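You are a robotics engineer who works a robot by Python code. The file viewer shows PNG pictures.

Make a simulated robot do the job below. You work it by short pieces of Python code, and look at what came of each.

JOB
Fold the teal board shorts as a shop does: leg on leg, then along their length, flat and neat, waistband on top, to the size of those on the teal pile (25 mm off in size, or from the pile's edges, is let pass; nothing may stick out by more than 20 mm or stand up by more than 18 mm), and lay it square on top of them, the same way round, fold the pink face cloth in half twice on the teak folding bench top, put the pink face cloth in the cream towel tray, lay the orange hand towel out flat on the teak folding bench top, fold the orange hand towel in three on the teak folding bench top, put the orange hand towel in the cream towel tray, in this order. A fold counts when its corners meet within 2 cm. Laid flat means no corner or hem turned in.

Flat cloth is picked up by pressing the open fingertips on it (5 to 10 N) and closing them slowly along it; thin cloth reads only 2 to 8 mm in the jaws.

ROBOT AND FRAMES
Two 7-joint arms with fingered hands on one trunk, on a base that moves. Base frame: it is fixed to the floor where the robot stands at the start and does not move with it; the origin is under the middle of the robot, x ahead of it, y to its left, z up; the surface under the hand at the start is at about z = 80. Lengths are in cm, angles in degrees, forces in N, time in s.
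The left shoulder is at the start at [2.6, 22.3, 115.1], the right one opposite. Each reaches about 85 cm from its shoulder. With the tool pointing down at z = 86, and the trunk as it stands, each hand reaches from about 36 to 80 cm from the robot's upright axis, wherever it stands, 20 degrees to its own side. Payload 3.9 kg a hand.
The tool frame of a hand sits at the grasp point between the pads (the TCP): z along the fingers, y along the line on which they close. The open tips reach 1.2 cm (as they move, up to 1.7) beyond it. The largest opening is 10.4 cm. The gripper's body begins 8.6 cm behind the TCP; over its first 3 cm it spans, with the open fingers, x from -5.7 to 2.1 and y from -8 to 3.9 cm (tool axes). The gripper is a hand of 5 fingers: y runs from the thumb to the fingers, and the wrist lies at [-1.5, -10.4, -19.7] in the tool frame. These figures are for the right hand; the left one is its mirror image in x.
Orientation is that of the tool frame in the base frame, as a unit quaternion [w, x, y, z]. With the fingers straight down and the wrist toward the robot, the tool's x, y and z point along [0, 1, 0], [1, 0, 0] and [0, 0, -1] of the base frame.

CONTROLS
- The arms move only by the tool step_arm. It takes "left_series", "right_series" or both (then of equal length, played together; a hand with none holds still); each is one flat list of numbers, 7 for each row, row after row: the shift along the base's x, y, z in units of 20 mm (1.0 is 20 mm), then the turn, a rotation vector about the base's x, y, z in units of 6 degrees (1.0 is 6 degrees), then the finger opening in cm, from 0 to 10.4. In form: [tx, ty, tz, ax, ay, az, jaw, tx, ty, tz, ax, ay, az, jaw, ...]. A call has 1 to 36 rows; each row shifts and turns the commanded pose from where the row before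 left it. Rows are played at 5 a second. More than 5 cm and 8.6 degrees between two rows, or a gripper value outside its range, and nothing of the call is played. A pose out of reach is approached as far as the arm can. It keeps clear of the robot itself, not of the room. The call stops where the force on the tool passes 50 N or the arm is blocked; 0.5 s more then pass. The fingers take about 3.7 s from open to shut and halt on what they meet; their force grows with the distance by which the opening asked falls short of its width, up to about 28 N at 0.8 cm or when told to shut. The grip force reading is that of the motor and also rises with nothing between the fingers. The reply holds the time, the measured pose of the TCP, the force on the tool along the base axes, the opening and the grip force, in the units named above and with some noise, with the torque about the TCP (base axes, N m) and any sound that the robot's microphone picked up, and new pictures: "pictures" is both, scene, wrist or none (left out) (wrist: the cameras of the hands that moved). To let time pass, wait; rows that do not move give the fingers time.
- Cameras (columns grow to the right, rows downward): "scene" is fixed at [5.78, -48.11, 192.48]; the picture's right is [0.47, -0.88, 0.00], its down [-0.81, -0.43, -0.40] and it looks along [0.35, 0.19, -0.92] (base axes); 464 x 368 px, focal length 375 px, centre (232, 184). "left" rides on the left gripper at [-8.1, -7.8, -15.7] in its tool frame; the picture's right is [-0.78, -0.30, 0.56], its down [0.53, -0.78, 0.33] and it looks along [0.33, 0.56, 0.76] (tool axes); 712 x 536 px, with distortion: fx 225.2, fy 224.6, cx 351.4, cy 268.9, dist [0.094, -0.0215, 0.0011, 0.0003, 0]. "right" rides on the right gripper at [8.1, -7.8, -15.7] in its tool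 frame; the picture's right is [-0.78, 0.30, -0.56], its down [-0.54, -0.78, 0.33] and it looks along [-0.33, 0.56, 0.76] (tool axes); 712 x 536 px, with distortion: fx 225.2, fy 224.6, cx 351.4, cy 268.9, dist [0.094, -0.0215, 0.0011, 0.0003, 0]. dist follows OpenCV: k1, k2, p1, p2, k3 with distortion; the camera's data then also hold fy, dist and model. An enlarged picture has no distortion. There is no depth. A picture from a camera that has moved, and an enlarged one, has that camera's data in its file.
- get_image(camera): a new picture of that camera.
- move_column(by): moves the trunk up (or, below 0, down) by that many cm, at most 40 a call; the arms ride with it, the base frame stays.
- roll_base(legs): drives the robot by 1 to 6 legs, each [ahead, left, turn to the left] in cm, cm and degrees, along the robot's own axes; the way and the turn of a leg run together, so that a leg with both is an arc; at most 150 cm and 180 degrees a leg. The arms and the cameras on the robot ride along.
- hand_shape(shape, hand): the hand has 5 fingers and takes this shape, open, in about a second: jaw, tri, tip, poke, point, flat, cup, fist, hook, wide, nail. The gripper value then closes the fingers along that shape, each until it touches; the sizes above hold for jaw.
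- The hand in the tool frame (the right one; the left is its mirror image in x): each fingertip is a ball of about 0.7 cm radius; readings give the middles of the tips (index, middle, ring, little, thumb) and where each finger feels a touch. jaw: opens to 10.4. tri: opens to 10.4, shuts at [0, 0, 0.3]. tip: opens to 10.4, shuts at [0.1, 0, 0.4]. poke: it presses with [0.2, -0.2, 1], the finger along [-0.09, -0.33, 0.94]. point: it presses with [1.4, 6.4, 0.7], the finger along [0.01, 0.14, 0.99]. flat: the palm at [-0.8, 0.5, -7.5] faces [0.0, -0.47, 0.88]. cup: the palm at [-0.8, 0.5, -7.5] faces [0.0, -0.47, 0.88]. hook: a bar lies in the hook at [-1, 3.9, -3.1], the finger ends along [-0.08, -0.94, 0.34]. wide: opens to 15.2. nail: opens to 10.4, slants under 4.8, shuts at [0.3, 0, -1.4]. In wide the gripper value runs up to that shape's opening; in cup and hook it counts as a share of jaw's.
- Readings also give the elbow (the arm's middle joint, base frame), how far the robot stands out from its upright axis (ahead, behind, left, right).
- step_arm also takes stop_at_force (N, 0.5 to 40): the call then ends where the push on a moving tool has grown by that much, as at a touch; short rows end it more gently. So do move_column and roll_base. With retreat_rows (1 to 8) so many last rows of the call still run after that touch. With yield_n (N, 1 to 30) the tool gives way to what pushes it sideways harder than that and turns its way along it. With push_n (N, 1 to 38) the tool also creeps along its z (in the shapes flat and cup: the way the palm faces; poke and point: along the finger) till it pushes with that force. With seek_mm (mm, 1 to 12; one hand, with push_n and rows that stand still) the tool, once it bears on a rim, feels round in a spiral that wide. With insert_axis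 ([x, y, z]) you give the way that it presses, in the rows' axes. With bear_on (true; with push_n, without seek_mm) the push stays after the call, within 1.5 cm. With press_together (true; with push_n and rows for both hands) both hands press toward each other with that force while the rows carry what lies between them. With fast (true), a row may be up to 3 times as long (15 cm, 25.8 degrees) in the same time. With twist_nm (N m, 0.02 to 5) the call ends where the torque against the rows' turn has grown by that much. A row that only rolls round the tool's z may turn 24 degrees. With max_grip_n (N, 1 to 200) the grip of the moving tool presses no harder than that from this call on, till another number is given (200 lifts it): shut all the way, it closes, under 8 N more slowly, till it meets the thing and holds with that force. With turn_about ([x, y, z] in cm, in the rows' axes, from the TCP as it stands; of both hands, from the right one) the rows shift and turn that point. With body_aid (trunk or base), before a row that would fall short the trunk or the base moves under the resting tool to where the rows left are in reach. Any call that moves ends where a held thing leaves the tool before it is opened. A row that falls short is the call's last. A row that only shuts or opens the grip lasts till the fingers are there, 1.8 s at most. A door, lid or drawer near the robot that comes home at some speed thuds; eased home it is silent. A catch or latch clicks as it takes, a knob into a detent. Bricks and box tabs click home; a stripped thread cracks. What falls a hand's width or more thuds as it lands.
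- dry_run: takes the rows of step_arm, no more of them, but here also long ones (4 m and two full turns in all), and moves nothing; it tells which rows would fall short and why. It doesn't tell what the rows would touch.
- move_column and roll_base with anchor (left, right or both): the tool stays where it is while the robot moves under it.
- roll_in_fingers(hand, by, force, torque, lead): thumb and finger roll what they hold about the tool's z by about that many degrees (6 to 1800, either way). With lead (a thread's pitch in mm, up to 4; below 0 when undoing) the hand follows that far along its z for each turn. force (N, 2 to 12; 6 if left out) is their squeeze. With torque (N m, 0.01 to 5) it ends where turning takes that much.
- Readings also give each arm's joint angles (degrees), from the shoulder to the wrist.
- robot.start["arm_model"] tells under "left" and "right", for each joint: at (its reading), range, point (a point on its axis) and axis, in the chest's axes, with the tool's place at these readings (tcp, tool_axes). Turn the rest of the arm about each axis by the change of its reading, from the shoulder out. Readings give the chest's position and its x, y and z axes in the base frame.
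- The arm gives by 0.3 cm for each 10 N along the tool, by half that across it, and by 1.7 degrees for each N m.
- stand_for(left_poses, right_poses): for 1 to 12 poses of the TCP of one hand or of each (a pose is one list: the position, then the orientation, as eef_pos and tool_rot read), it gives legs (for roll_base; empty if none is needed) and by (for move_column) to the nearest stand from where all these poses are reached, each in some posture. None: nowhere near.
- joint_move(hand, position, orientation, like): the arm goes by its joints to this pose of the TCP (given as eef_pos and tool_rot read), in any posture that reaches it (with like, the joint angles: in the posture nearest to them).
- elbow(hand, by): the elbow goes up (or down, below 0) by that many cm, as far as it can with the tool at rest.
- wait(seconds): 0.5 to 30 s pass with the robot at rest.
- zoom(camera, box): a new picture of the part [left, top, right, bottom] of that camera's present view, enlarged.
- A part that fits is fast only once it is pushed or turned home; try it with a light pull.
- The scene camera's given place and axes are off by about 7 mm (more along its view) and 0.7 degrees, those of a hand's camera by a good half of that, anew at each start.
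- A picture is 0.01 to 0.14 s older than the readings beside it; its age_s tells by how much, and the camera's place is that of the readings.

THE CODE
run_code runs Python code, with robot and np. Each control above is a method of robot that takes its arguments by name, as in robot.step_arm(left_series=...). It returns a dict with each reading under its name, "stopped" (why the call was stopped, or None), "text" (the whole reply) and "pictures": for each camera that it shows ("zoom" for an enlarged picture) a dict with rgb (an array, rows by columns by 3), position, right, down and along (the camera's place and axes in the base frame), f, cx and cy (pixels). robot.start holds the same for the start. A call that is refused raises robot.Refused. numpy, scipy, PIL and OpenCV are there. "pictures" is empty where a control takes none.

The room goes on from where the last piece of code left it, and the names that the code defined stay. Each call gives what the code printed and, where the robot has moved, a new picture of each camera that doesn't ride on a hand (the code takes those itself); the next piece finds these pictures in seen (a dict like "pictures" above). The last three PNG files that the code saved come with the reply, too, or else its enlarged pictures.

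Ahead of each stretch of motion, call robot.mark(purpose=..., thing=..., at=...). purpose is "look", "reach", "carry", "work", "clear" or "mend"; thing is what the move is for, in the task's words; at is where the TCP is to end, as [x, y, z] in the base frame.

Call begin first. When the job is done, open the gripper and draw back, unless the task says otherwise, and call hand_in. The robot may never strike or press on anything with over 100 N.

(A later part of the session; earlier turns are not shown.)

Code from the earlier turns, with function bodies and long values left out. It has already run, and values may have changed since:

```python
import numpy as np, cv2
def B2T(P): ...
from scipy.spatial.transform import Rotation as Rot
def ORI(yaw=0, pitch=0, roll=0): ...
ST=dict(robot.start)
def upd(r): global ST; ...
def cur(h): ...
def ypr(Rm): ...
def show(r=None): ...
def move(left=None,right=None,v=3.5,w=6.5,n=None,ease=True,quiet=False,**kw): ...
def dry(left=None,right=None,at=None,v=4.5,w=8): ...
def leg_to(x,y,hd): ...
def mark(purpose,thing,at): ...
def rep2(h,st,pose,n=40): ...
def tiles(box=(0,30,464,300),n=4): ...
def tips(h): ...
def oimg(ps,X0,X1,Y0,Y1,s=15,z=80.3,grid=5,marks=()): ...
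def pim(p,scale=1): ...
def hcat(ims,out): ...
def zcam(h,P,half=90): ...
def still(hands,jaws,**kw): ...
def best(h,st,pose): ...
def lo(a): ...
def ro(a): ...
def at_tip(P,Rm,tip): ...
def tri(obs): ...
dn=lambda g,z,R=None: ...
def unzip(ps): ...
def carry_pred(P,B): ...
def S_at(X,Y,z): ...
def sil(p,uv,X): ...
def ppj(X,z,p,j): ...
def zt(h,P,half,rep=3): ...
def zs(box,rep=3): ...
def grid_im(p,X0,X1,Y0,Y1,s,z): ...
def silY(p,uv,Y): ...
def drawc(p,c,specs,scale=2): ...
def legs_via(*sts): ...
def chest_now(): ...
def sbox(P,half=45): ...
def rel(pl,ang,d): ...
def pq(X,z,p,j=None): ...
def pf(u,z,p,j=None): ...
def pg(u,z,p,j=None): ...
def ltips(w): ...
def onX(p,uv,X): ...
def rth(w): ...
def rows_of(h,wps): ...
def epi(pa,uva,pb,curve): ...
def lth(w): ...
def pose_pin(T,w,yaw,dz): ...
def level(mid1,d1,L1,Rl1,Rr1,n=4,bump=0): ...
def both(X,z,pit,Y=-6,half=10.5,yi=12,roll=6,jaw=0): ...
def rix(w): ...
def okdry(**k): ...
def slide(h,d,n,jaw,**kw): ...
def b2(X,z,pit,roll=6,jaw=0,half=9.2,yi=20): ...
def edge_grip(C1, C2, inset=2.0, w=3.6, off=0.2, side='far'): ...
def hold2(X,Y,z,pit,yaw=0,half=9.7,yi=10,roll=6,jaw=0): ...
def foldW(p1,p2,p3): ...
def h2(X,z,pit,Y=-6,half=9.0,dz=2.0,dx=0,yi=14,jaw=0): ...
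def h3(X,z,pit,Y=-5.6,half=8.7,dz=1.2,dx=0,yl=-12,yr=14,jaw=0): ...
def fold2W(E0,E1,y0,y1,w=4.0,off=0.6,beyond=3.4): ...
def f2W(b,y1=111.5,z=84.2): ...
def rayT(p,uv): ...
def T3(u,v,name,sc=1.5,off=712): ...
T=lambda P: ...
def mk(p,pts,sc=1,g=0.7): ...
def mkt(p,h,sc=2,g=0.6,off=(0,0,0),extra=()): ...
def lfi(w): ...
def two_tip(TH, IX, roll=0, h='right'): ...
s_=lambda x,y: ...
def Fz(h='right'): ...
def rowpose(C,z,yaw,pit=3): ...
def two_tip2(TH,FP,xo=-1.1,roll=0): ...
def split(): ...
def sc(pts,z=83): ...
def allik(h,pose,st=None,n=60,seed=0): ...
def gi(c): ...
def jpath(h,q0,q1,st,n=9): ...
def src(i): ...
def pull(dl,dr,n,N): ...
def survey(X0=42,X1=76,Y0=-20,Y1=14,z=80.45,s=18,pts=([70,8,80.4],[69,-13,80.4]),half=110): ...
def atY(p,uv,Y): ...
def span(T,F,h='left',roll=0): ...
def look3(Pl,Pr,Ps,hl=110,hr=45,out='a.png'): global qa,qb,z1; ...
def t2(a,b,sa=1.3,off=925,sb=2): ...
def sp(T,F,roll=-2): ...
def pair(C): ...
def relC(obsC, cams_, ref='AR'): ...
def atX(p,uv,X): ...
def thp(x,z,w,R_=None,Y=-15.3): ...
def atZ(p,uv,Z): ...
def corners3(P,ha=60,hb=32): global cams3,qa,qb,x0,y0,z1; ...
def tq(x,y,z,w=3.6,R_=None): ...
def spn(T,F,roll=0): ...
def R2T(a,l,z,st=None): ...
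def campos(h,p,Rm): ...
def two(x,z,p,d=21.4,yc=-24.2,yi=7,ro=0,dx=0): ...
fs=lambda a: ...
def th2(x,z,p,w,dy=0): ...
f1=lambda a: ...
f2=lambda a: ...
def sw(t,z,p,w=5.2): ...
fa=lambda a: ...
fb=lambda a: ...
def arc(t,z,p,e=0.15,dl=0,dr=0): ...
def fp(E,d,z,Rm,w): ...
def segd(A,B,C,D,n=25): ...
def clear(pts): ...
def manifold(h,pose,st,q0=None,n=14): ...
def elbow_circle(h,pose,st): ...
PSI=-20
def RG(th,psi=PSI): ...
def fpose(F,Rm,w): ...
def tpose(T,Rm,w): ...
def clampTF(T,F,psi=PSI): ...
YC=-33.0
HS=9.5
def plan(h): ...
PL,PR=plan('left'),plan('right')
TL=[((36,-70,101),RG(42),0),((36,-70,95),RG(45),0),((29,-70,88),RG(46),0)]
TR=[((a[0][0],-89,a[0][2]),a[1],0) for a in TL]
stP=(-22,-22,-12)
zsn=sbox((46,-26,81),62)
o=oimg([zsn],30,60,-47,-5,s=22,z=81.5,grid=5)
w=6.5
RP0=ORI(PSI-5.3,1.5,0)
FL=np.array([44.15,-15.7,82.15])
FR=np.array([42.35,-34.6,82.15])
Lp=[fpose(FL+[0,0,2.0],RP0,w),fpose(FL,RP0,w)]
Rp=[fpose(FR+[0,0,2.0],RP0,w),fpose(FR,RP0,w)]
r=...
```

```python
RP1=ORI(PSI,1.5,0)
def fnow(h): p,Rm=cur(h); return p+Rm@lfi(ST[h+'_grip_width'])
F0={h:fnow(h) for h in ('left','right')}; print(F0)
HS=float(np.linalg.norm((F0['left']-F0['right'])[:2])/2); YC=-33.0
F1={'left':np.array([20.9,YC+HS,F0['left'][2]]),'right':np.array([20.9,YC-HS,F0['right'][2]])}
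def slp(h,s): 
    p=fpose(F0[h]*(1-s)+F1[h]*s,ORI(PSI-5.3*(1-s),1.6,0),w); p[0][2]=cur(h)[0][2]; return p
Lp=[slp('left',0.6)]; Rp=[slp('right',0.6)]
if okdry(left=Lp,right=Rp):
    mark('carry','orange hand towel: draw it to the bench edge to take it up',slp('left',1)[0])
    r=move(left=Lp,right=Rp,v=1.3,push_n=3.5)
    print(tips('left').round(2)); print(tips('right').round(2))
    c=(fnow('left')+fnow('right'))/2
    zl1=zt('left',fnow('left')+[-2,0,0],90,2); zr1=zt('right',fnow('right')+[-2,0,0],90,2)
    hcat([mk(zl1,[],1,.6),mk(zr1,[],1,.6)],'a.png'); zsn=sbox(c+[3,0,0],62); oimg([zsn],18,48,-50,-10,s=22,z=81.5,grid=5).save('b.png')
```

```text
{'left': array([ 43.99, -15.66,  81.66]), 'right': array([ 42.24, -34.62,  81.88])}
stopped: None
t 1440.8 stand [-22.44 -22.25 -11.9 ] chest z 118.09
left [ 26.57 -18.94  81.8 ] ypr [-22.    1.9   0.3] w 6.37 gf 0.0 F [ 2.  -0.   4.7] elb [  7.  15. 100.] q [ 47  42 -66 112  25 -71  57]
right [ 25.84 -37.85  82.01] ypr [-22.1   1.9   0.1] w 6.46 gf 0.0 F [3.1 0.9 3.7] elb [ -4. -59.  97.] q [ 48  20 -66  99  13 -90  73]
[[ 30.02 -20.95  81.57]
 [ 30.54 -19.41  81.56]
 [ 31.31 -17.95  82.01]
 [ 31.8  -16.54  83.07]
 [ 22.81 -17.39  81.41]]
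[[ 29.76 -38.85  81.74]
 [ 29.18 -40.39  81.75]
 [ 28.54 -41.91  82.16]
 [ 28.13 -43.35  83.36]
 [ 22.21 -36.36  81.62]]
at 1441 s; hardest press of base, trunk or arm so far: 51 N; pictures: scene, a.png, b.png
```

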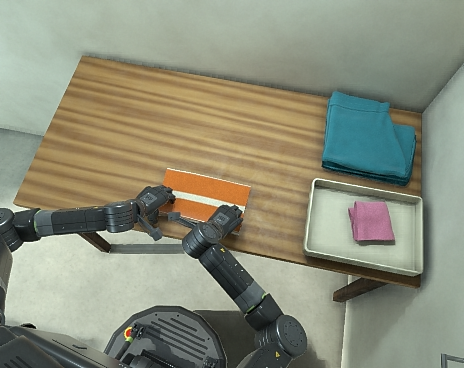

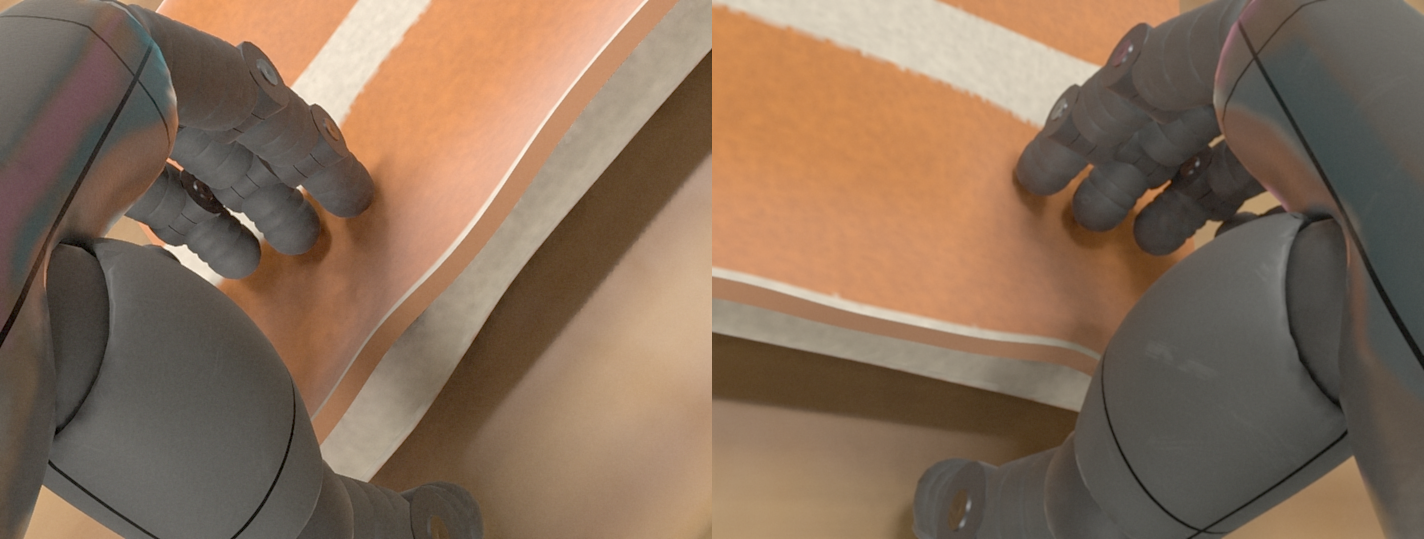

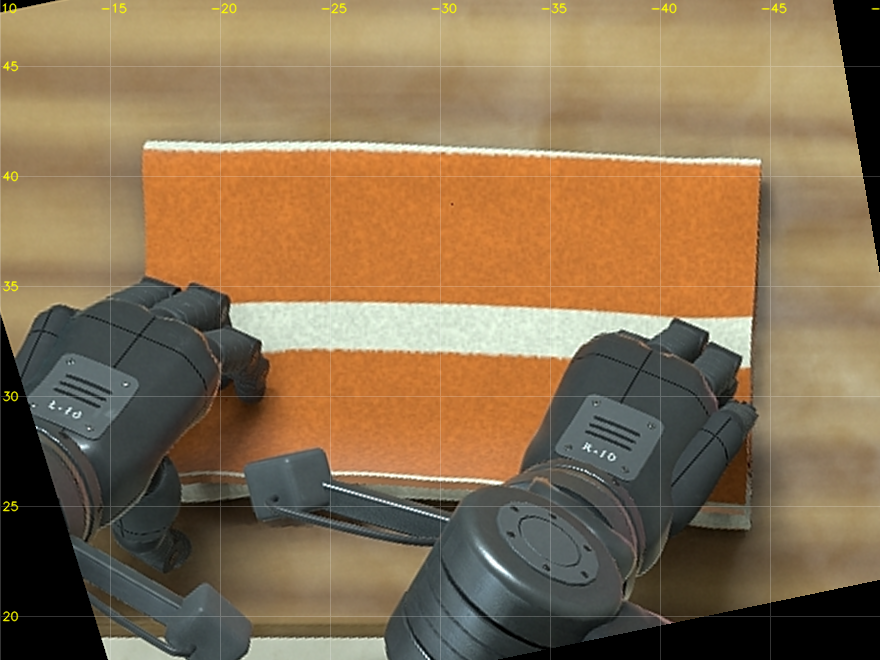

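```python
F1['left'][0]=20.9; F1['right'][0]=21.1
Lp=[slp('left',1)]; Rp=[slp('right',1)]
if okdry(left=Lp,right=Rp):
    r=move(left=Lp,right=Rp,v=1.2,push_n=3.2)
    print(tips('left').round(2)); print(tips('right').round(2))
    c=(fnow('left')+fnow('right'))/2
    zl1=zt('left',fnow('left')+[-2,0,-1],90,2); zr1=zt('right',fnow('right')+[-2,0,-1],90,2)
    hcat([mk(zl1,[],1,.6),mk(zr1,[],1,.6)],'a.png'); zsn=sbox(c+[3,0,0],62); oimg([zsn],10,40,-53,-13,s=22,z=81.3,grid=5).save('b.png')
```

```text
stopped: None
t 1443.3 stand [-22.44 -22.25 -11.9 ] chest z 118.08
left [ 17.05 -22.19  81.84] ypr [-20.    1.8  -0.3] w 6.34 gf 0.0 F [ 1.  -0.7  3.8] elb [ 5. 13. 97.] q [ 40  36 -70 126  13 -86  67]
right [ 17.24 -41.24  81.98] ypr [-20.    1.8   0.2] w 6.37 gf 0.0 F [2.5 1.2 3.9] elb [-10. -64.  96.] q [ 41  32 -65 119  11 -94  75]
[[ 20.57 -24.08  81.61]
 [ 21.03 -22.52  81.59]
 [ 21.8  -20.95  81.83]
 [ 22.19 -19.63  83.21]
 [ 13.23 -20.78  81.46]]
[[ 21.19 -42.08  81.7 ]
 [ 20.66 -43.64  81.71]
 [ 20.09 -45.19  82.11]
 [ 19.73 -46.65  83.31]
 [ 13.55 -39.88  81.6 ]]
at 1444 s; hardest press of base, trunk or arm so far: 51 N; pictures: scene, a.png, b.png
```

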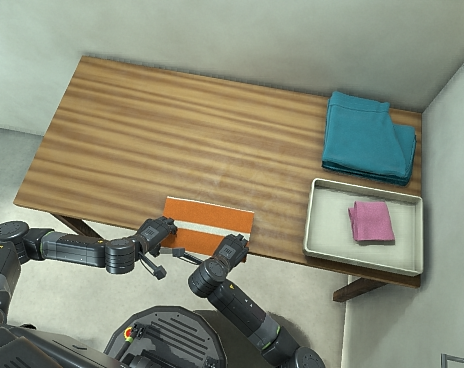

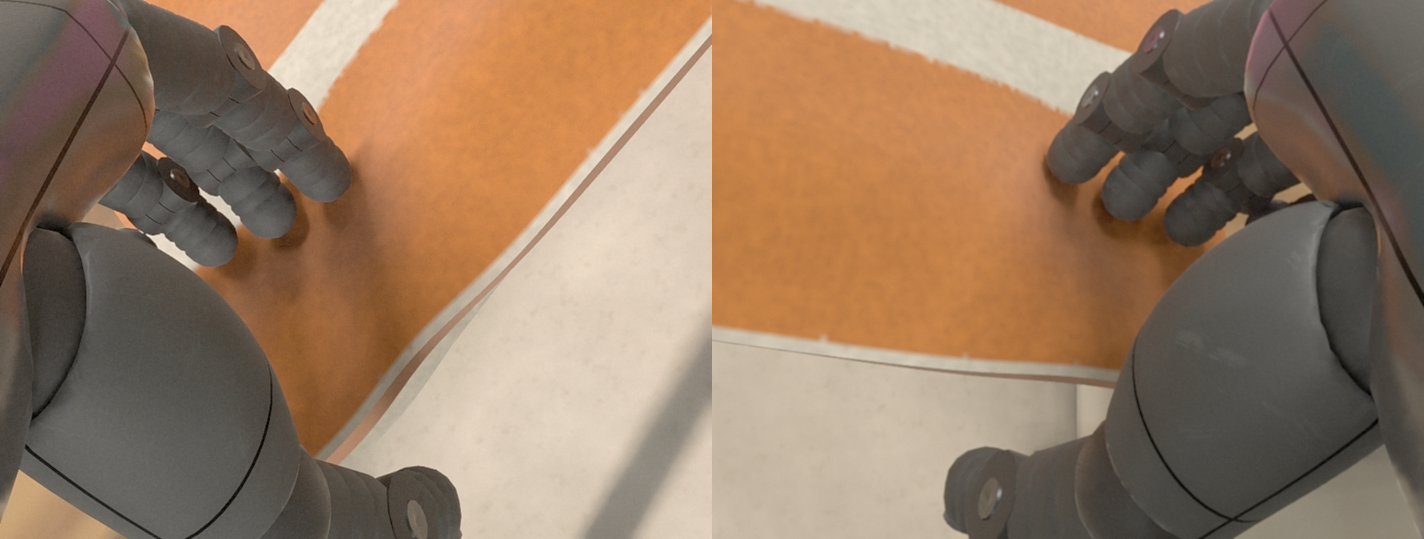

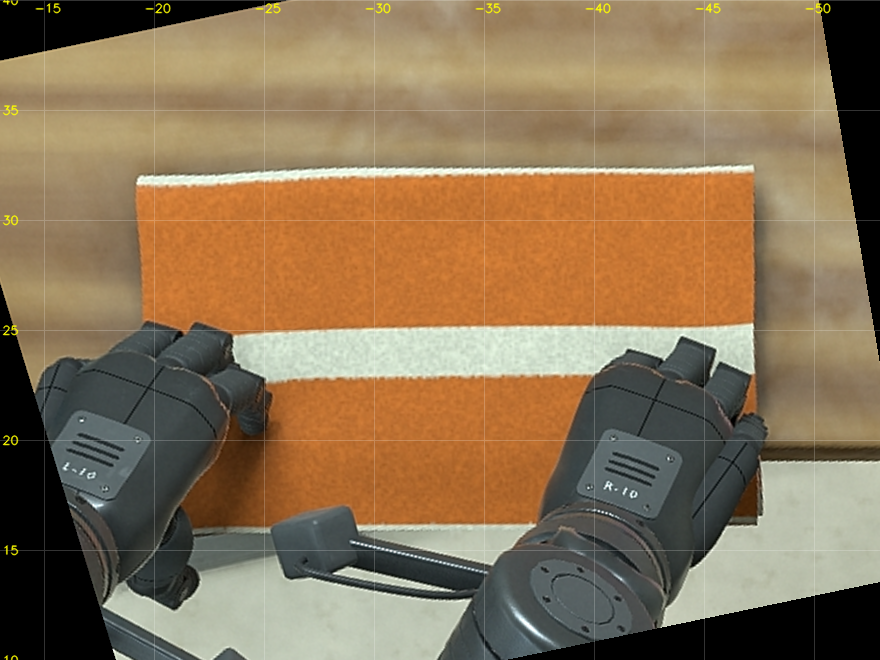

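```python
Fh={h:fnow(h) for h in ('left','right')}; print(Fh)
w=6.5
def sw(h,pit,z): return fpose([Fh[h][0],Fh[h][1],z],ORI(PSI,pit,0),w)
Lp=[sw('left',16,82.05)]; Rp=[sw('right',16,82.1)]
mark('reach','orange hand towel: clamp all three layers at the overhang',(19.6,Fh['left'][1],81.1))
if okdry(left=Lp,right=Rp):
    r=move(left=Lp,right=Rp,w=5)
    print(tips('left').round(2)); print(tips('right').round(2))
```

```text
{'left': array([ 20.7 , -23.52,  81.59]), 'right': array([ 20.9 , -42.56,  81.73])}
stopped: None
t 1446.0 stand [-22.44 -22.25 -11.9 ] chest z 118.08
left [ 17.03 -22.08  81.07] ypr [-20.2  15.2   0.2] w 6.34 gf 0.1 F [-0.9 -1.4  1.1] elb [ 2. 15. 95.] q [ 33  39 -74 128  -9 -79  73]
right [ 17.21 -41.22  81.22] ypr [-19.9  15.7   0. ] w 6.43 gf 0.1 F [0.7 0.  0.6] elb [-12. -64.  95.] q [ 36  33 -72 121 -10 -90  81]
[[ 20.49 -23.96  81.75]
 [ 20.96 -22.41  81.72]
 [ 21.57 -20.75  82.06]
 [ 21.77 -19.4   83.35]
 [ 13.4  -20.72  79.76]]
[[ 21.11 -42.05  81.91]
 [ 20.48 -43.61  81.84]
 [ 19.89 -45.21  82.2 ]
 [ 19.29 -46.47  83.54]
 [ 13.71 -39.94  79.9 ]]
at 1446 s; hardest press of base, trunk or arm so far: 51 N; pictures: scene
```

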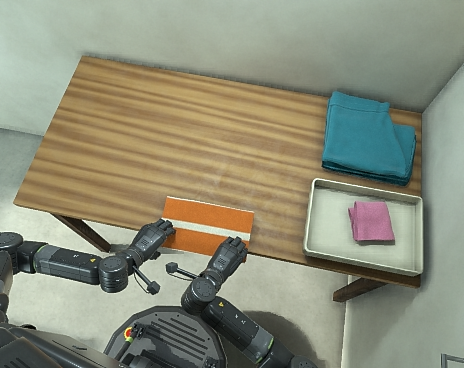

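```python
from scipy.spatial.transform import Slerp
ZF={'left':81.85,'right':81.92}; XF={'left':20.7,'right':20.85}
def swing(h,R1,n=6):
    Rm=cur(h)[1]; sl=Slerp([0,1],Rot.from_matrix([Rm,R1]))
    return [fpose([XF[h],Fh[h][1],ZF[h]],sl(s).as_matrix(),w) for s in np.linspace(0,1,n+1)[1:]]
Lp=swing('left',RG(24)); Rp=swing('right',RG(24))
if okdry(left=Lp,right=Rp):
    r=move(left=Lp,right=Rp,w=4.5,stop_at_force=12)
    print(tips('left').round(2)); print(tips('right').round(2))
    zl1=zt('left',fnow('left')+[-2,0,-2],100,2); zr1=zt('right',fnow('right')+[-2,0,-2],100,2)
    hcat([mkt(zl1,'left',1,.6),mkt(zr1,'right',1,.6)],'a.png')
    zl2=zt('left',fnow('right')+[-2,0,-2],60,2); zr2=zt('right',fnow('left')+[-2,0,-2],60,2)
    hcat([mk(zr2,[],1,.6),mk(zl2,[],1,.6)],'b.png')
```

```text
stopped: None
t 1449.4 stand [-22.44 -22.25 -11.9 ] chest z 118.11
left [ 18.71 -23.34  78.43] ypr [  0.1  66.4 -20.2] w 6.4 gf 0.1 F [-1.  -0.1  0.8] elb [-4. 12. 90.] q [ 18  30 -83  93 -90 -78 127]
right [ 18.91 -42.39  78.44] ypr [ -0.5  66.1 -19.7] w 6.46 gf 0.0 F [0.8 0.7 0.6] elb [-14. -61.  91.] q [ 29  28 -92  90 -76 -90 109]
[[ 20.42 -24.    81.98]
 [ 20.92 -22.45  81.81]
 [ 21.37 -20.74  81.75]
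 [ 20.55 -19.    81.99]
 [ 17.3  -23.4   74.59]]
[[ 21.12 -41.94  81.9 ]
 [ 20.52 -43.62  82.  ]
 [ 19.72 -45.1   82.45]
 [ 18.24 -45.95  83.35]
 [ 17.54 -42.45  74.74]]
at 1450 s; hardest press of base, trunk or arm so far: 51 N; pictures: scene, a.png, b.png
```

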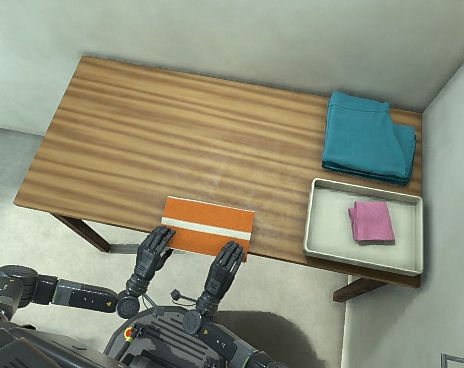

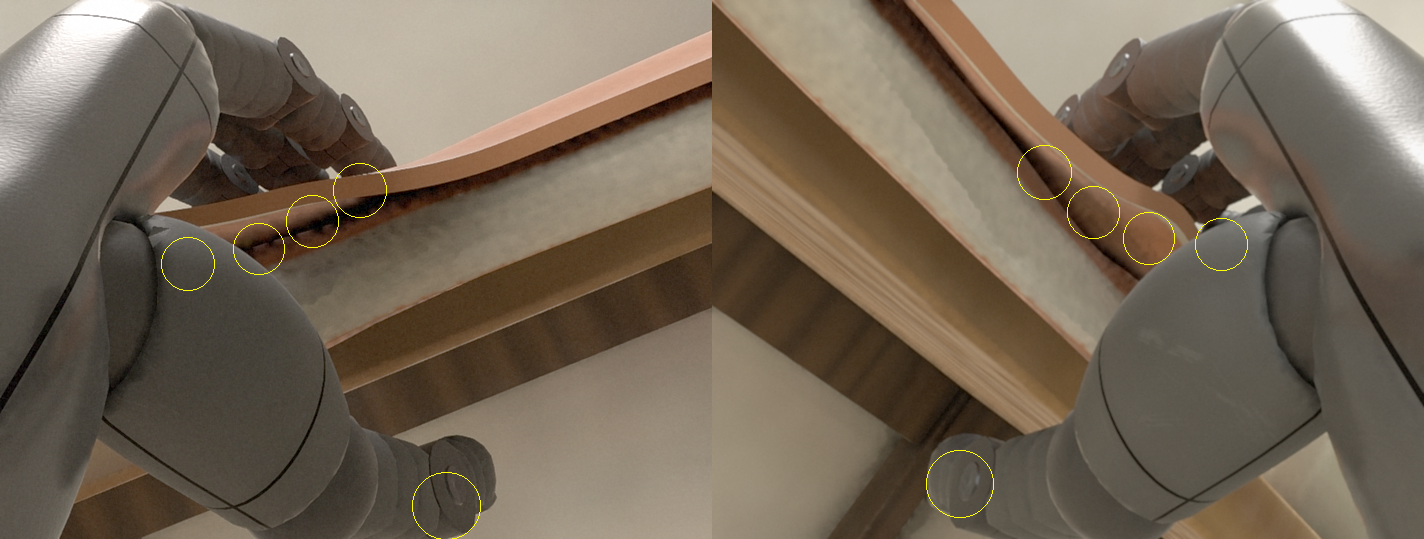

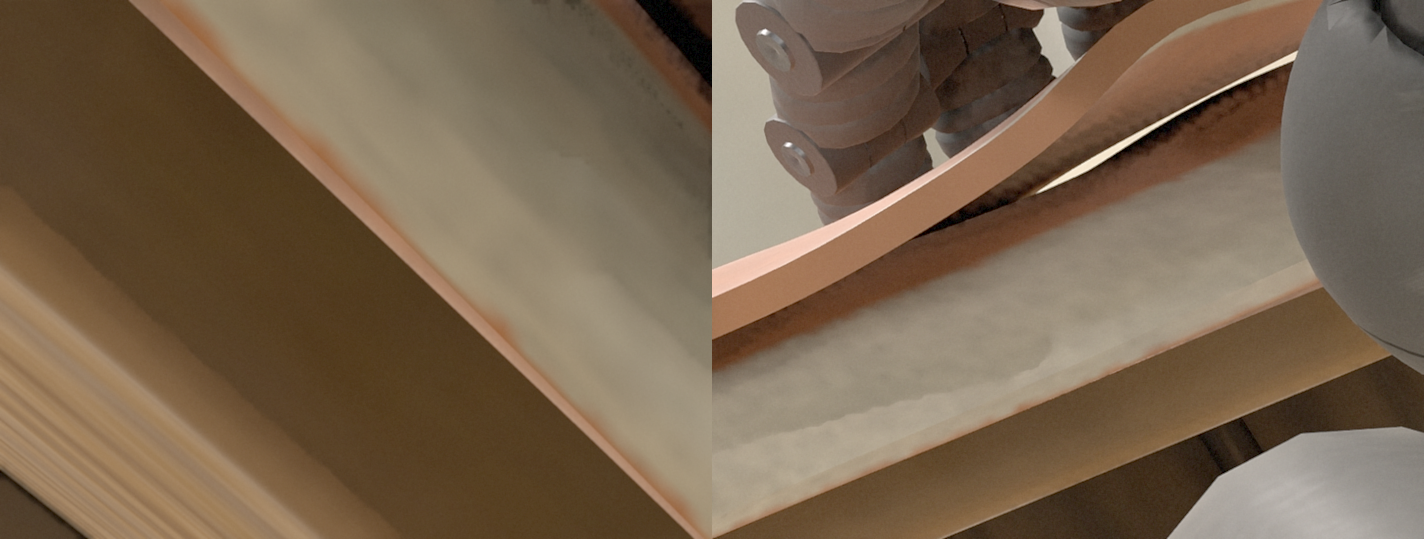

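```python
print(B2T(zl1['position']).round(1),B2T(zr1['position']).round(1))
for X in (16.5,17.5,18.5):
    print(X,'L low',[atX(zl1,uv,X).round(1) for uv in [(330,348),(500,272),(712,188)]],'R low',[atX(zr1,uv,X).round(1) for uv in [(378,350),(200,190),(0,12)]])
print('hem L',[atX(zl1,uv,16.4).round(1) for uv in [(200,215),(400,178),(712,65)]],'R',[atX(zr1,uv,16.7).round(1) for uv in [(470,215),(350,130),(220,10)]])
print('bench lower edge',[atX(zl1,uv,20).round(1) for uv in [(345,390),(712,242)]],[atX(zr1,uv,20).round(1) for uv in [(330,450),(0,190)]])
zsn=sbox((22,-33,81),62); oimg([zsn],10,40,-53,-13,s=22,z=81.3,grid=5).save('b.png')
print(ST['text'][-1500:])
```

```text
[ -0.5 -25.5  78.4] [  4.8 -29.4  76.1]
16.5 L low [array([ 16.5, -22.5,  78.5]), array([ 16.5, -26.3,  78.6]), array([ 16.5, -30.9,  78.5])] R low [array([ 16.5, -42.2,  78.5]), array([ 16.5, -36.4,  78.3]), array([ 16.5, -32.2,  78.1])]
17.5 L low [array([ 17.5, -22.3,  78.5]), array([ 17.5, -26.4,  78.6]), array([ 17.5, -31.2,  78.6])] R low [array([ 17.5, -43.3,  78.7]), array([ 17.5, -37. ,  78.5]), array([ 17.5, -32.4,  78.3])]
18.5 L low [array([ 18.5, -22.1,  78.5]), array([ 18.5, -26.4,  78.6]), array([ 18.5, -31.5,  78.6])] R low [array([ 18.5, -44.4,  78.9]), array([ 18.5, -37.6,  78.6]), array([ 18.5, -32.7,  78.5])]
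hem L [array([ 16.4, -20.9,  82.2]), array([ 16.4, -25.2,  81.2]), array([ 16.4, -32. ,  80.8])] R [array([ 16.7, -42.4,  82.2]), array([ 16.7, -38.3,  81.2]), array([ 16.7, -34.7,  80.7])]
bench lower edge [array([ 20. , -21.8,  77.4]), array([ 20. , -31.4,  77.4])] [array([ 20. , -46.7,  76.3]), array([ 20. , -35.2,  76.3])]
t: 1449.4
left_eef_pos: [24.27, -17.49, 78.43]
left_tool_rot: [0.443, 0.575, 0.598, 0.34]
left_ft_force: [-0.9, -0.4, 0.8]
left_wrist_torque: [0.06, -0.13, 0.07]
left_grip_width: 6.4
left_finger_force: 0.1
left_shape: jaw
left_fingertips: [[-0.57, 3.94, 0.36], [1.06, 3.98, 0.32], [2.82, 4.11, 0.14], [4.16, 4.0, -1.26], [0.03, -4.08, 0.25]]
left_joint angles: [18.1, 30.2, -83.1, 93.0, -90.4, -78.4, 126.7]
left_elbow: [-7.2, 10.1, 89.9]
right_eef_pos: [29.55, -35.79, 78.44]
right_tool_rot: [0.441, 0.577, 0.599, 0.339]
right_ft_force: [0.6, 0.9, 0.6]
right_wrist_torque: [-0.01, -0.04, -0.12]
right_grip_width: 6.46
right_finger_force: 0.0
right_shape: jaw
right_fingertips: [[0.64, 4.06, 0.42], [-1.14, 3.91, 0.45], [-2.84, 4.0, 0.1], [-4.23, 4.23, -1.22], [0.01, -3.94, 0.26]]
right_joint angles: [29.4, 28.0, -92.4, 89.8, -76.1, -90.3, 108.6]
right_elbow: [2.7, -62.4, 91.5]
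left joints allow a turn about the tool's z of: [280.0, -120.0]
right joints allow a turn about the tool's z of: [110.0, -270.0]
trunk travel left (down, up): [-29.6, 9.6]
robot x, y, heading: [-15.68, -27.44, 3.6]
stands out: [47.0, 37.0, 44.0, 42.0]
chest position: [-17.29, -27.66, 118.11]
chest axes: [[0.9973, 0.0645, -0.0339], [-0.0645, 0.9979, 0.0], [0.0338, 0.0022, 0.9994]]
hardest press of base, trunk or arm so far: 51 N
stops so far: 2
at 1450 s; hardest press of base, trunk or arm so far: 51 N; pictures: b.png
```

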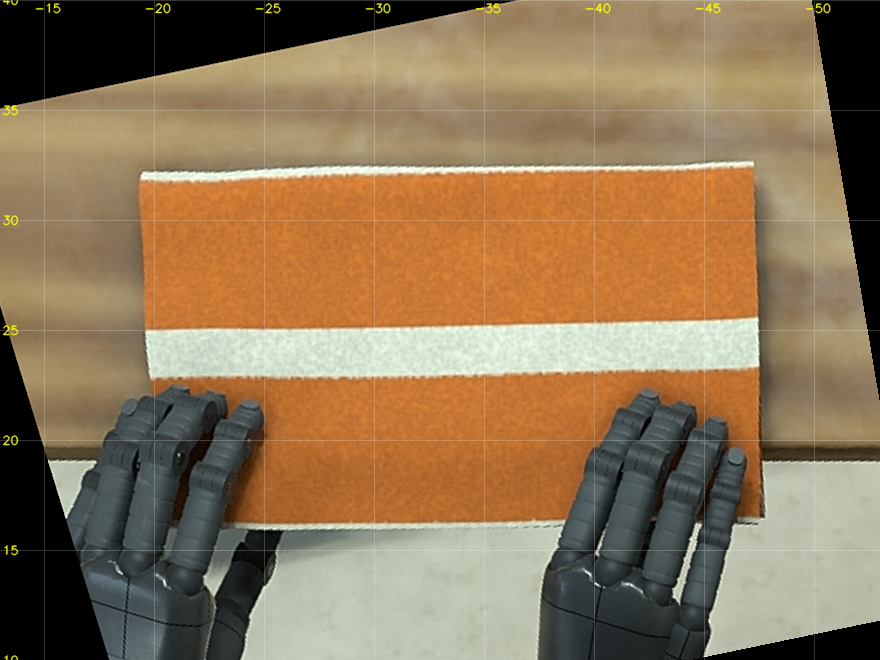

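```python
def cw(h,T,F): Y=Fh[h][1]; dx=0.0 if h=='left' else 0.1; return clampTF([T[0],Y,T[1]],[F[0]+dx,Y,F[1]+(0 if h=='left' else 0.05)])
seq=[((18.35,76.4),(20.7,81.85)),((18.95,77.9),(20.6,81.85)),((18.92,78.7),(20.45,81.87))]
Lp=[cw('left',*a) for a in seq]; Rp=[cw('right',*a) for a in seq]
print([(a[0].round(2),round(a[2],2),ypr(a[1]).round()) for a in Lp])
if okdry(left=Lp,right=Rp):
    r=move(left=Lp,right=Rp,n=10,ease=False,max_grip_n=9,quiet=True)
    r=still(['left','right'],[Lp[-1][2]]); show(r)
    print(tips('left').round(2)); print(tips('right').round(2))
    zl1=zt('left',fnow('left')+[-2,0,-2],80,2); zr1=zt('right',fnow('right')+[-2,0,-2],80,2)
    hcat([mkt(zl1,'left',1,.6),mkt(zr1,'right',1,.6)],'a.png')
    zl2=zt('left',fnow('right')+[-2,0,-2],60,2); zr2=zt('right',fnow('left')+[-2,0,-2],60,2)
    hcat([mk(zr2,[],1,.6),mk(zl2,[],1,.6)],'b.png')
```

```text
[(array([ 19.26, -23.42,  79.28]), np.float64(4.45), array([ -0.,  68., -20.])), (array([ 19.5 , -23.42,  80.03]), np.float64(2.79), array([ -0.,  69., -20.])), (array([ 19.42, -23.42,  80.45]), np.float64(2.03), array([ -0.,  66., -20.]))]
stopped: None
t 1453.7 stand [-22.44 -22.25 -11.9 ] chest z 118.13
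left [ 19.33 -23.43  80.57] ypr [  0.4  65.7 -20.1] w 1.76 gf 0.9 F [-3.6 -0.6  3.7] elb [-4. 12. 90.] q [ 19  32 -82  98 -88 -77 123]
right [ 19.51 -42.45  80.45] ypr [ -0.7  64.6 -19.5] w 2.02 gf 0.0 F [0.3 0.4 0.9] elb [-14. -62.  92.] q [ 31  30 -92  95 -73 -89 105]
[[ 20.01 -24.14  81.81]
 [ 20.73 -22.52  81.86]
 [ 20.9  -20.79  81.56]
 [ 20.   -19.11  81.43]
 [ 18.74 -23.66  78.86]]
[[ 20.78 -42.    81.76]
 [ 20.24 -43.58  82.01]
 [ 19.42 -45.05  82.39]
 [ 17.99 -46.14  83.34]
 [ 18.93 -42.62  78.64]]
at 1454 s; hardest press of base, trunk or arm so far: 51 N; pictures: scene, a.png, b.png
```

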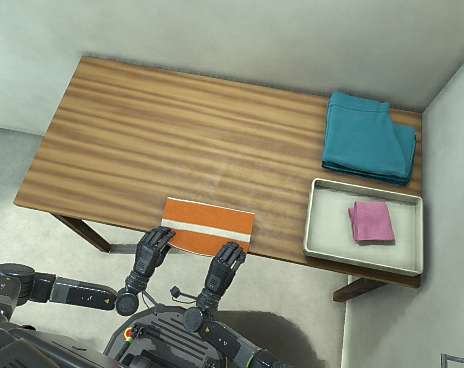

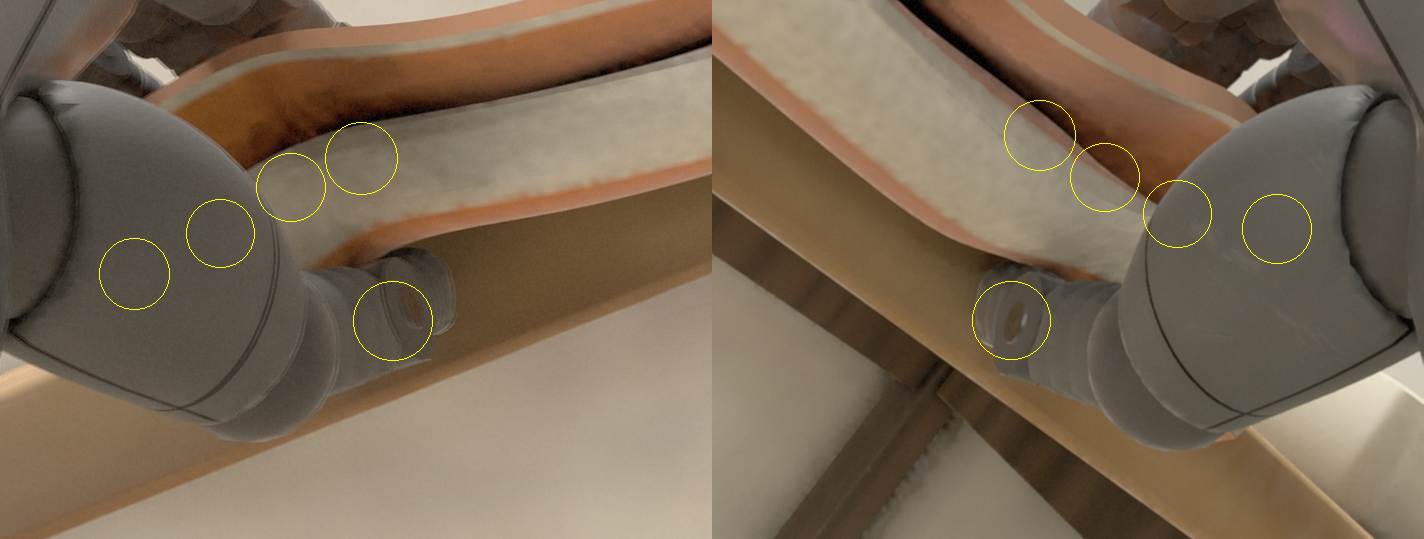

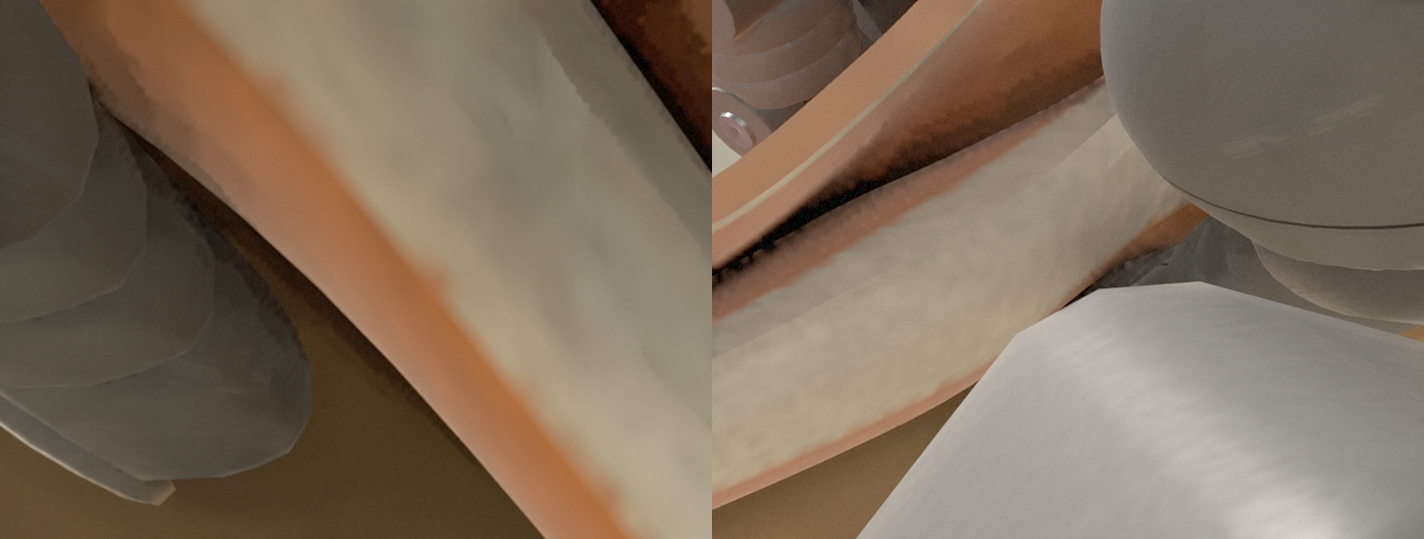

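```python
seq=[((18.95,79.45),(20.3,81.95)),((19.0,80.1),(20.15,82.02))]
Lp=[cw('left',(a[0][0],a[0][1]+0.15),(a[1][0],a[1][1]+0.15)) for a in seq]; Rp=[cw('right',*a) for a in seq]
print([(a[0].round(2),round(a[2],2),ypr(a[1]).round()) for a in Lp])
Lp.append((Lp[-1][0]+[0,0,0.12],Lp[-1][1],0)); Rp.append((Rp[-1][0]+[0,0,0.1],Rp[-1][1],0))
r=move(left=Lp,right=Rp,n=7,ease=False,max_grip_n=9,quiet=True)
r=still(['left','right'],[0,0,0]); show(r)
print(tips('left').round(2)); print(tips('right').round(2))
zl1=zt('left',fnow('left')+[-2,0,-1],80,2); zr1=zt('right',fnow('right')+[-2,0,-1],80,2)
hcat([mkt(zl1,'left',1,.6),mkt(zr1,'right',1,.6)],'a.png')
zsn=sbox((22,-33,81),55); mk(zsn,[],2,.7).save('b.png')
print([l for l in r['text'].split('\n') if 'touch' in l or 'feel' in l])
```

```text
[(array([ 19.37, -23.42,  81.03]), np.float64(1.35), array([ -0.,  63., -20.])), (array([ 19.33, -23.42,  81.4 ]), np.float64(0.75), array([ -0.,  61., -20.]))]
stopped: None
t 1457.4 stand [-22.44 -22.25 -11.9 ] chest z 118.17
left [ 19.28 -23.46  81.27] ypr [ -0.3  61.1 -19.8] w 1.28 gf 9.0 F [-3.  -1.5 -0.7] elb [-3. 13. 91.] q [ 20  34 -82 103 -82 -75 119]
right [ 19.43 -42.5   81.34] ypr [  0.8  59.7 -20.6] w 0.99 gf 5.1 F [0.3 0.6 0.6] elb [-14. -63.  93.] q [ 32  32 -91 101 -68 -87  99]
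[[ 19.87 -24.12  82.15]
 [ 20.55 -22.51  82.12]
 [ 20.67 -20.88  81.68]
 [ 20.05 -18.99  81.86]
 [ 18.8  -23.75  80.21]]
[[ 20.52 -42.07  82.11]
 [ 19.95 -43.66  82.37]
 [ 18.91 -45.02  82.33]
 [ 17.63 -46.1   83.33]
 [ 19.07 -42.64  80.04]]
['left_touch: [-, -, -, -, [0.37, -1.32, 0.98]]', 'right_touch: [-, -, -, -, [0.3, -1.23, 1.01]]']
at 1457 s; hardest press of base, trunk or arm so far: 51 N; pictures: scene, a.png, b.png
```

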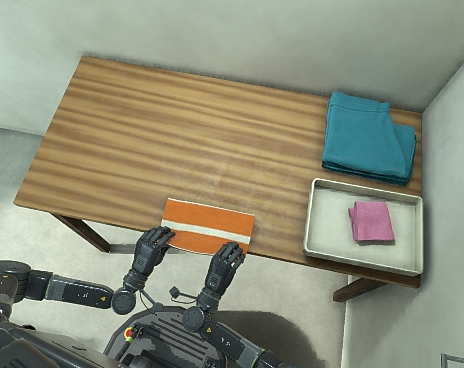

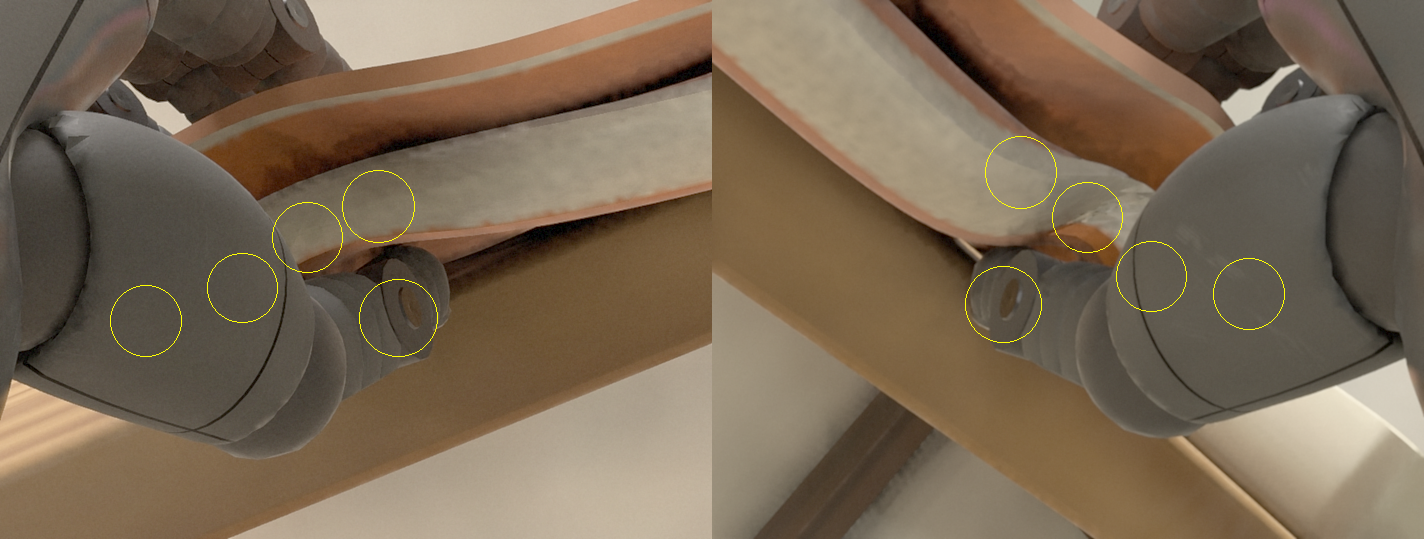

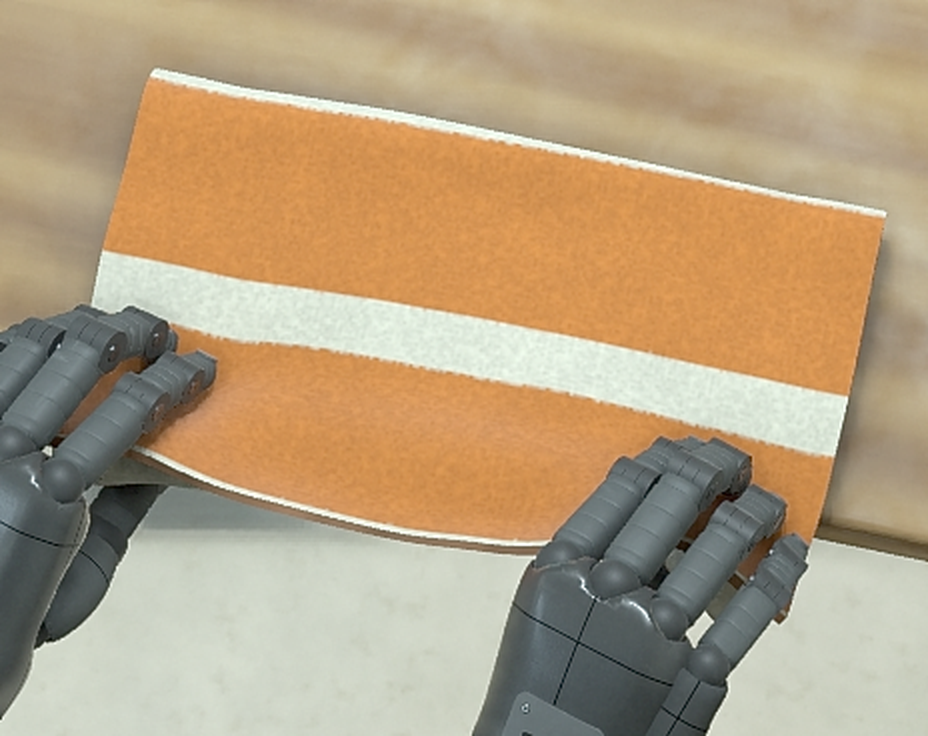

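```python
pl,Rl=cur('left'); pr,Rr=cur('right')
YL,YR=pl[1],pr[1]
mark('carry','orange hand towel to the cream towel tray',(29,-70,88))
Lp=[(pl+[-0.45,0,0.6],RG(29),0),(pl+[-0.2,0,2.0],RG(29),0)]; Rp=[(pr+[-0.45,0,0.55],RG(30),0),(pr+[-0.3,0,1.95],RG(29),0)]
r=move(left=Lp,right=Rp,n=6,ease=False)
zl1=zt('left',fnow('left')+[-1,0,-1],80,2); zr1=zt('right',fnow('right')+[-1,0,-1],80,2)
hcat([mkt(zl1,'left',1,.6),mkt(zr1,'right',1,.6)],'a.png')
zsn=sbox((22,-33,81),55); mk(zsn,[],2,.7).save('b.png')
```

```text
stopped: None
t 1459.2 stand [-22.44 -22.25 -11.9 ] chest z 118.18
left [ 19.26 -23.45  83.34] ypr [ -0.2  61.3 -19.9] w 1.15 gf 3.9 F [-0.1 -1.1 -0.8] elb [-3. 14. 91.] q [ 20  35 -80 108 -80 -75 116]
right [ 19.24 -42.55  83.28] ypr [ -0.1  60.9 -20.1] w 0.77 gf 4.0 F [ 1.6  0.6 -0.4] elb [-14. -63.  93.] q [ 32  33 -90 104 -69 -88  97]
at 1459 s; hardest press of base, trunk or arm so far: 51 N; pictures: scene, a.png, b.png
```

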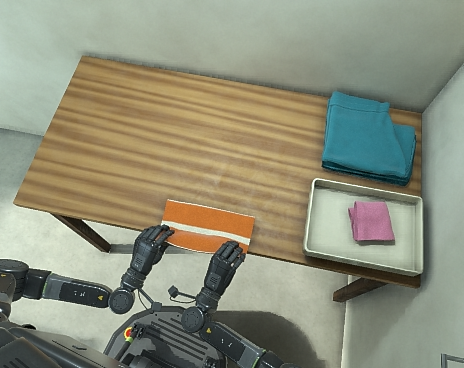

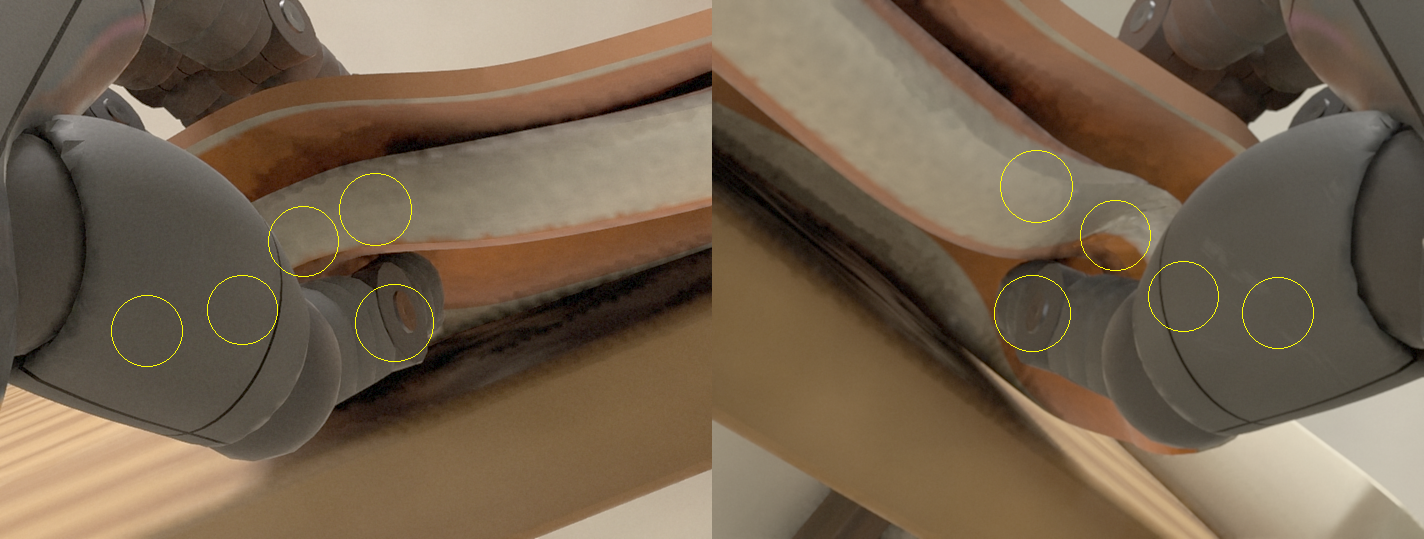

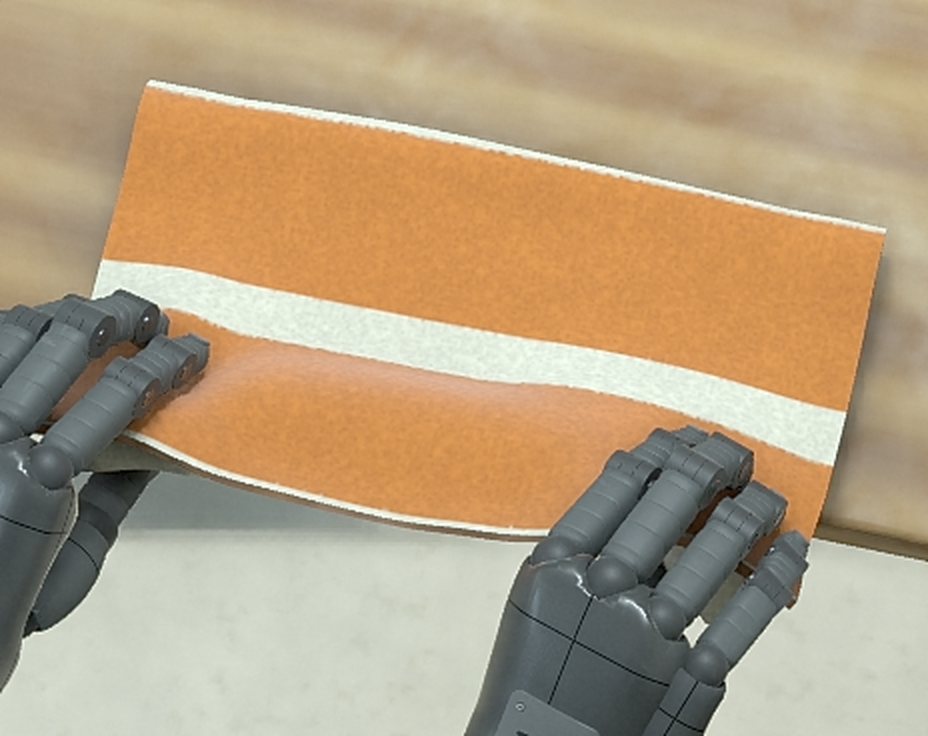

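```python
Lp=[((21.5,YL+0.05,88),RG(34),0),((26,YL+0.1,93.5),RG(38),0),((31,YL-0.9,99.5),RG(40),0)]
Rp=[((21.5,YR-0.05,88),RG(34),0),((26,YR-0.1,93.5),RG(38),0),((31,YR-1.1,99.5),RG(40),0)]
if okdry(left=Lp,right=Rp):
    r=move(left=Lp,right=Rp,v=1.5)
    zl1=robot.get_image(camera='left')['pictures']['left']; zr1=robot.get_image(camera='right')['pictures']['right']
    hcat([mk(zl1,[],1,.7),mk(zr1,[],1,.7)],'a.png')
    zsn=sbox((33,-34,94),62); mk(zsn,[],2,.7).save('b.png')
```

```text
stopped: None
t 1463.6 stand [-22.44 -22.25 -11.9 ] chest z 118.18
left [ 30.97 -24.36  99.49] ypr [ -0.3  49.9 -19.7] w 1.15 gf 3.9 F [-0.2 -1.1 -0.9] elb [ 6. 13. 98.] q [ 41  37 -64 123 -31 -69  88]
right [ 30.91 -43.52  99.57] ypr [ -0.   49.9 -20. ] w 0.77 gf 4.2 F [ 1.3  1.1 -0.5] elb [ -5. -65. 101.] q [ 54  31 -74 114 -28 -80  69]
at 1464 s; hardest press of base, trunk or arm so far: 51 N; pictures: scene, a.png, b.png
```

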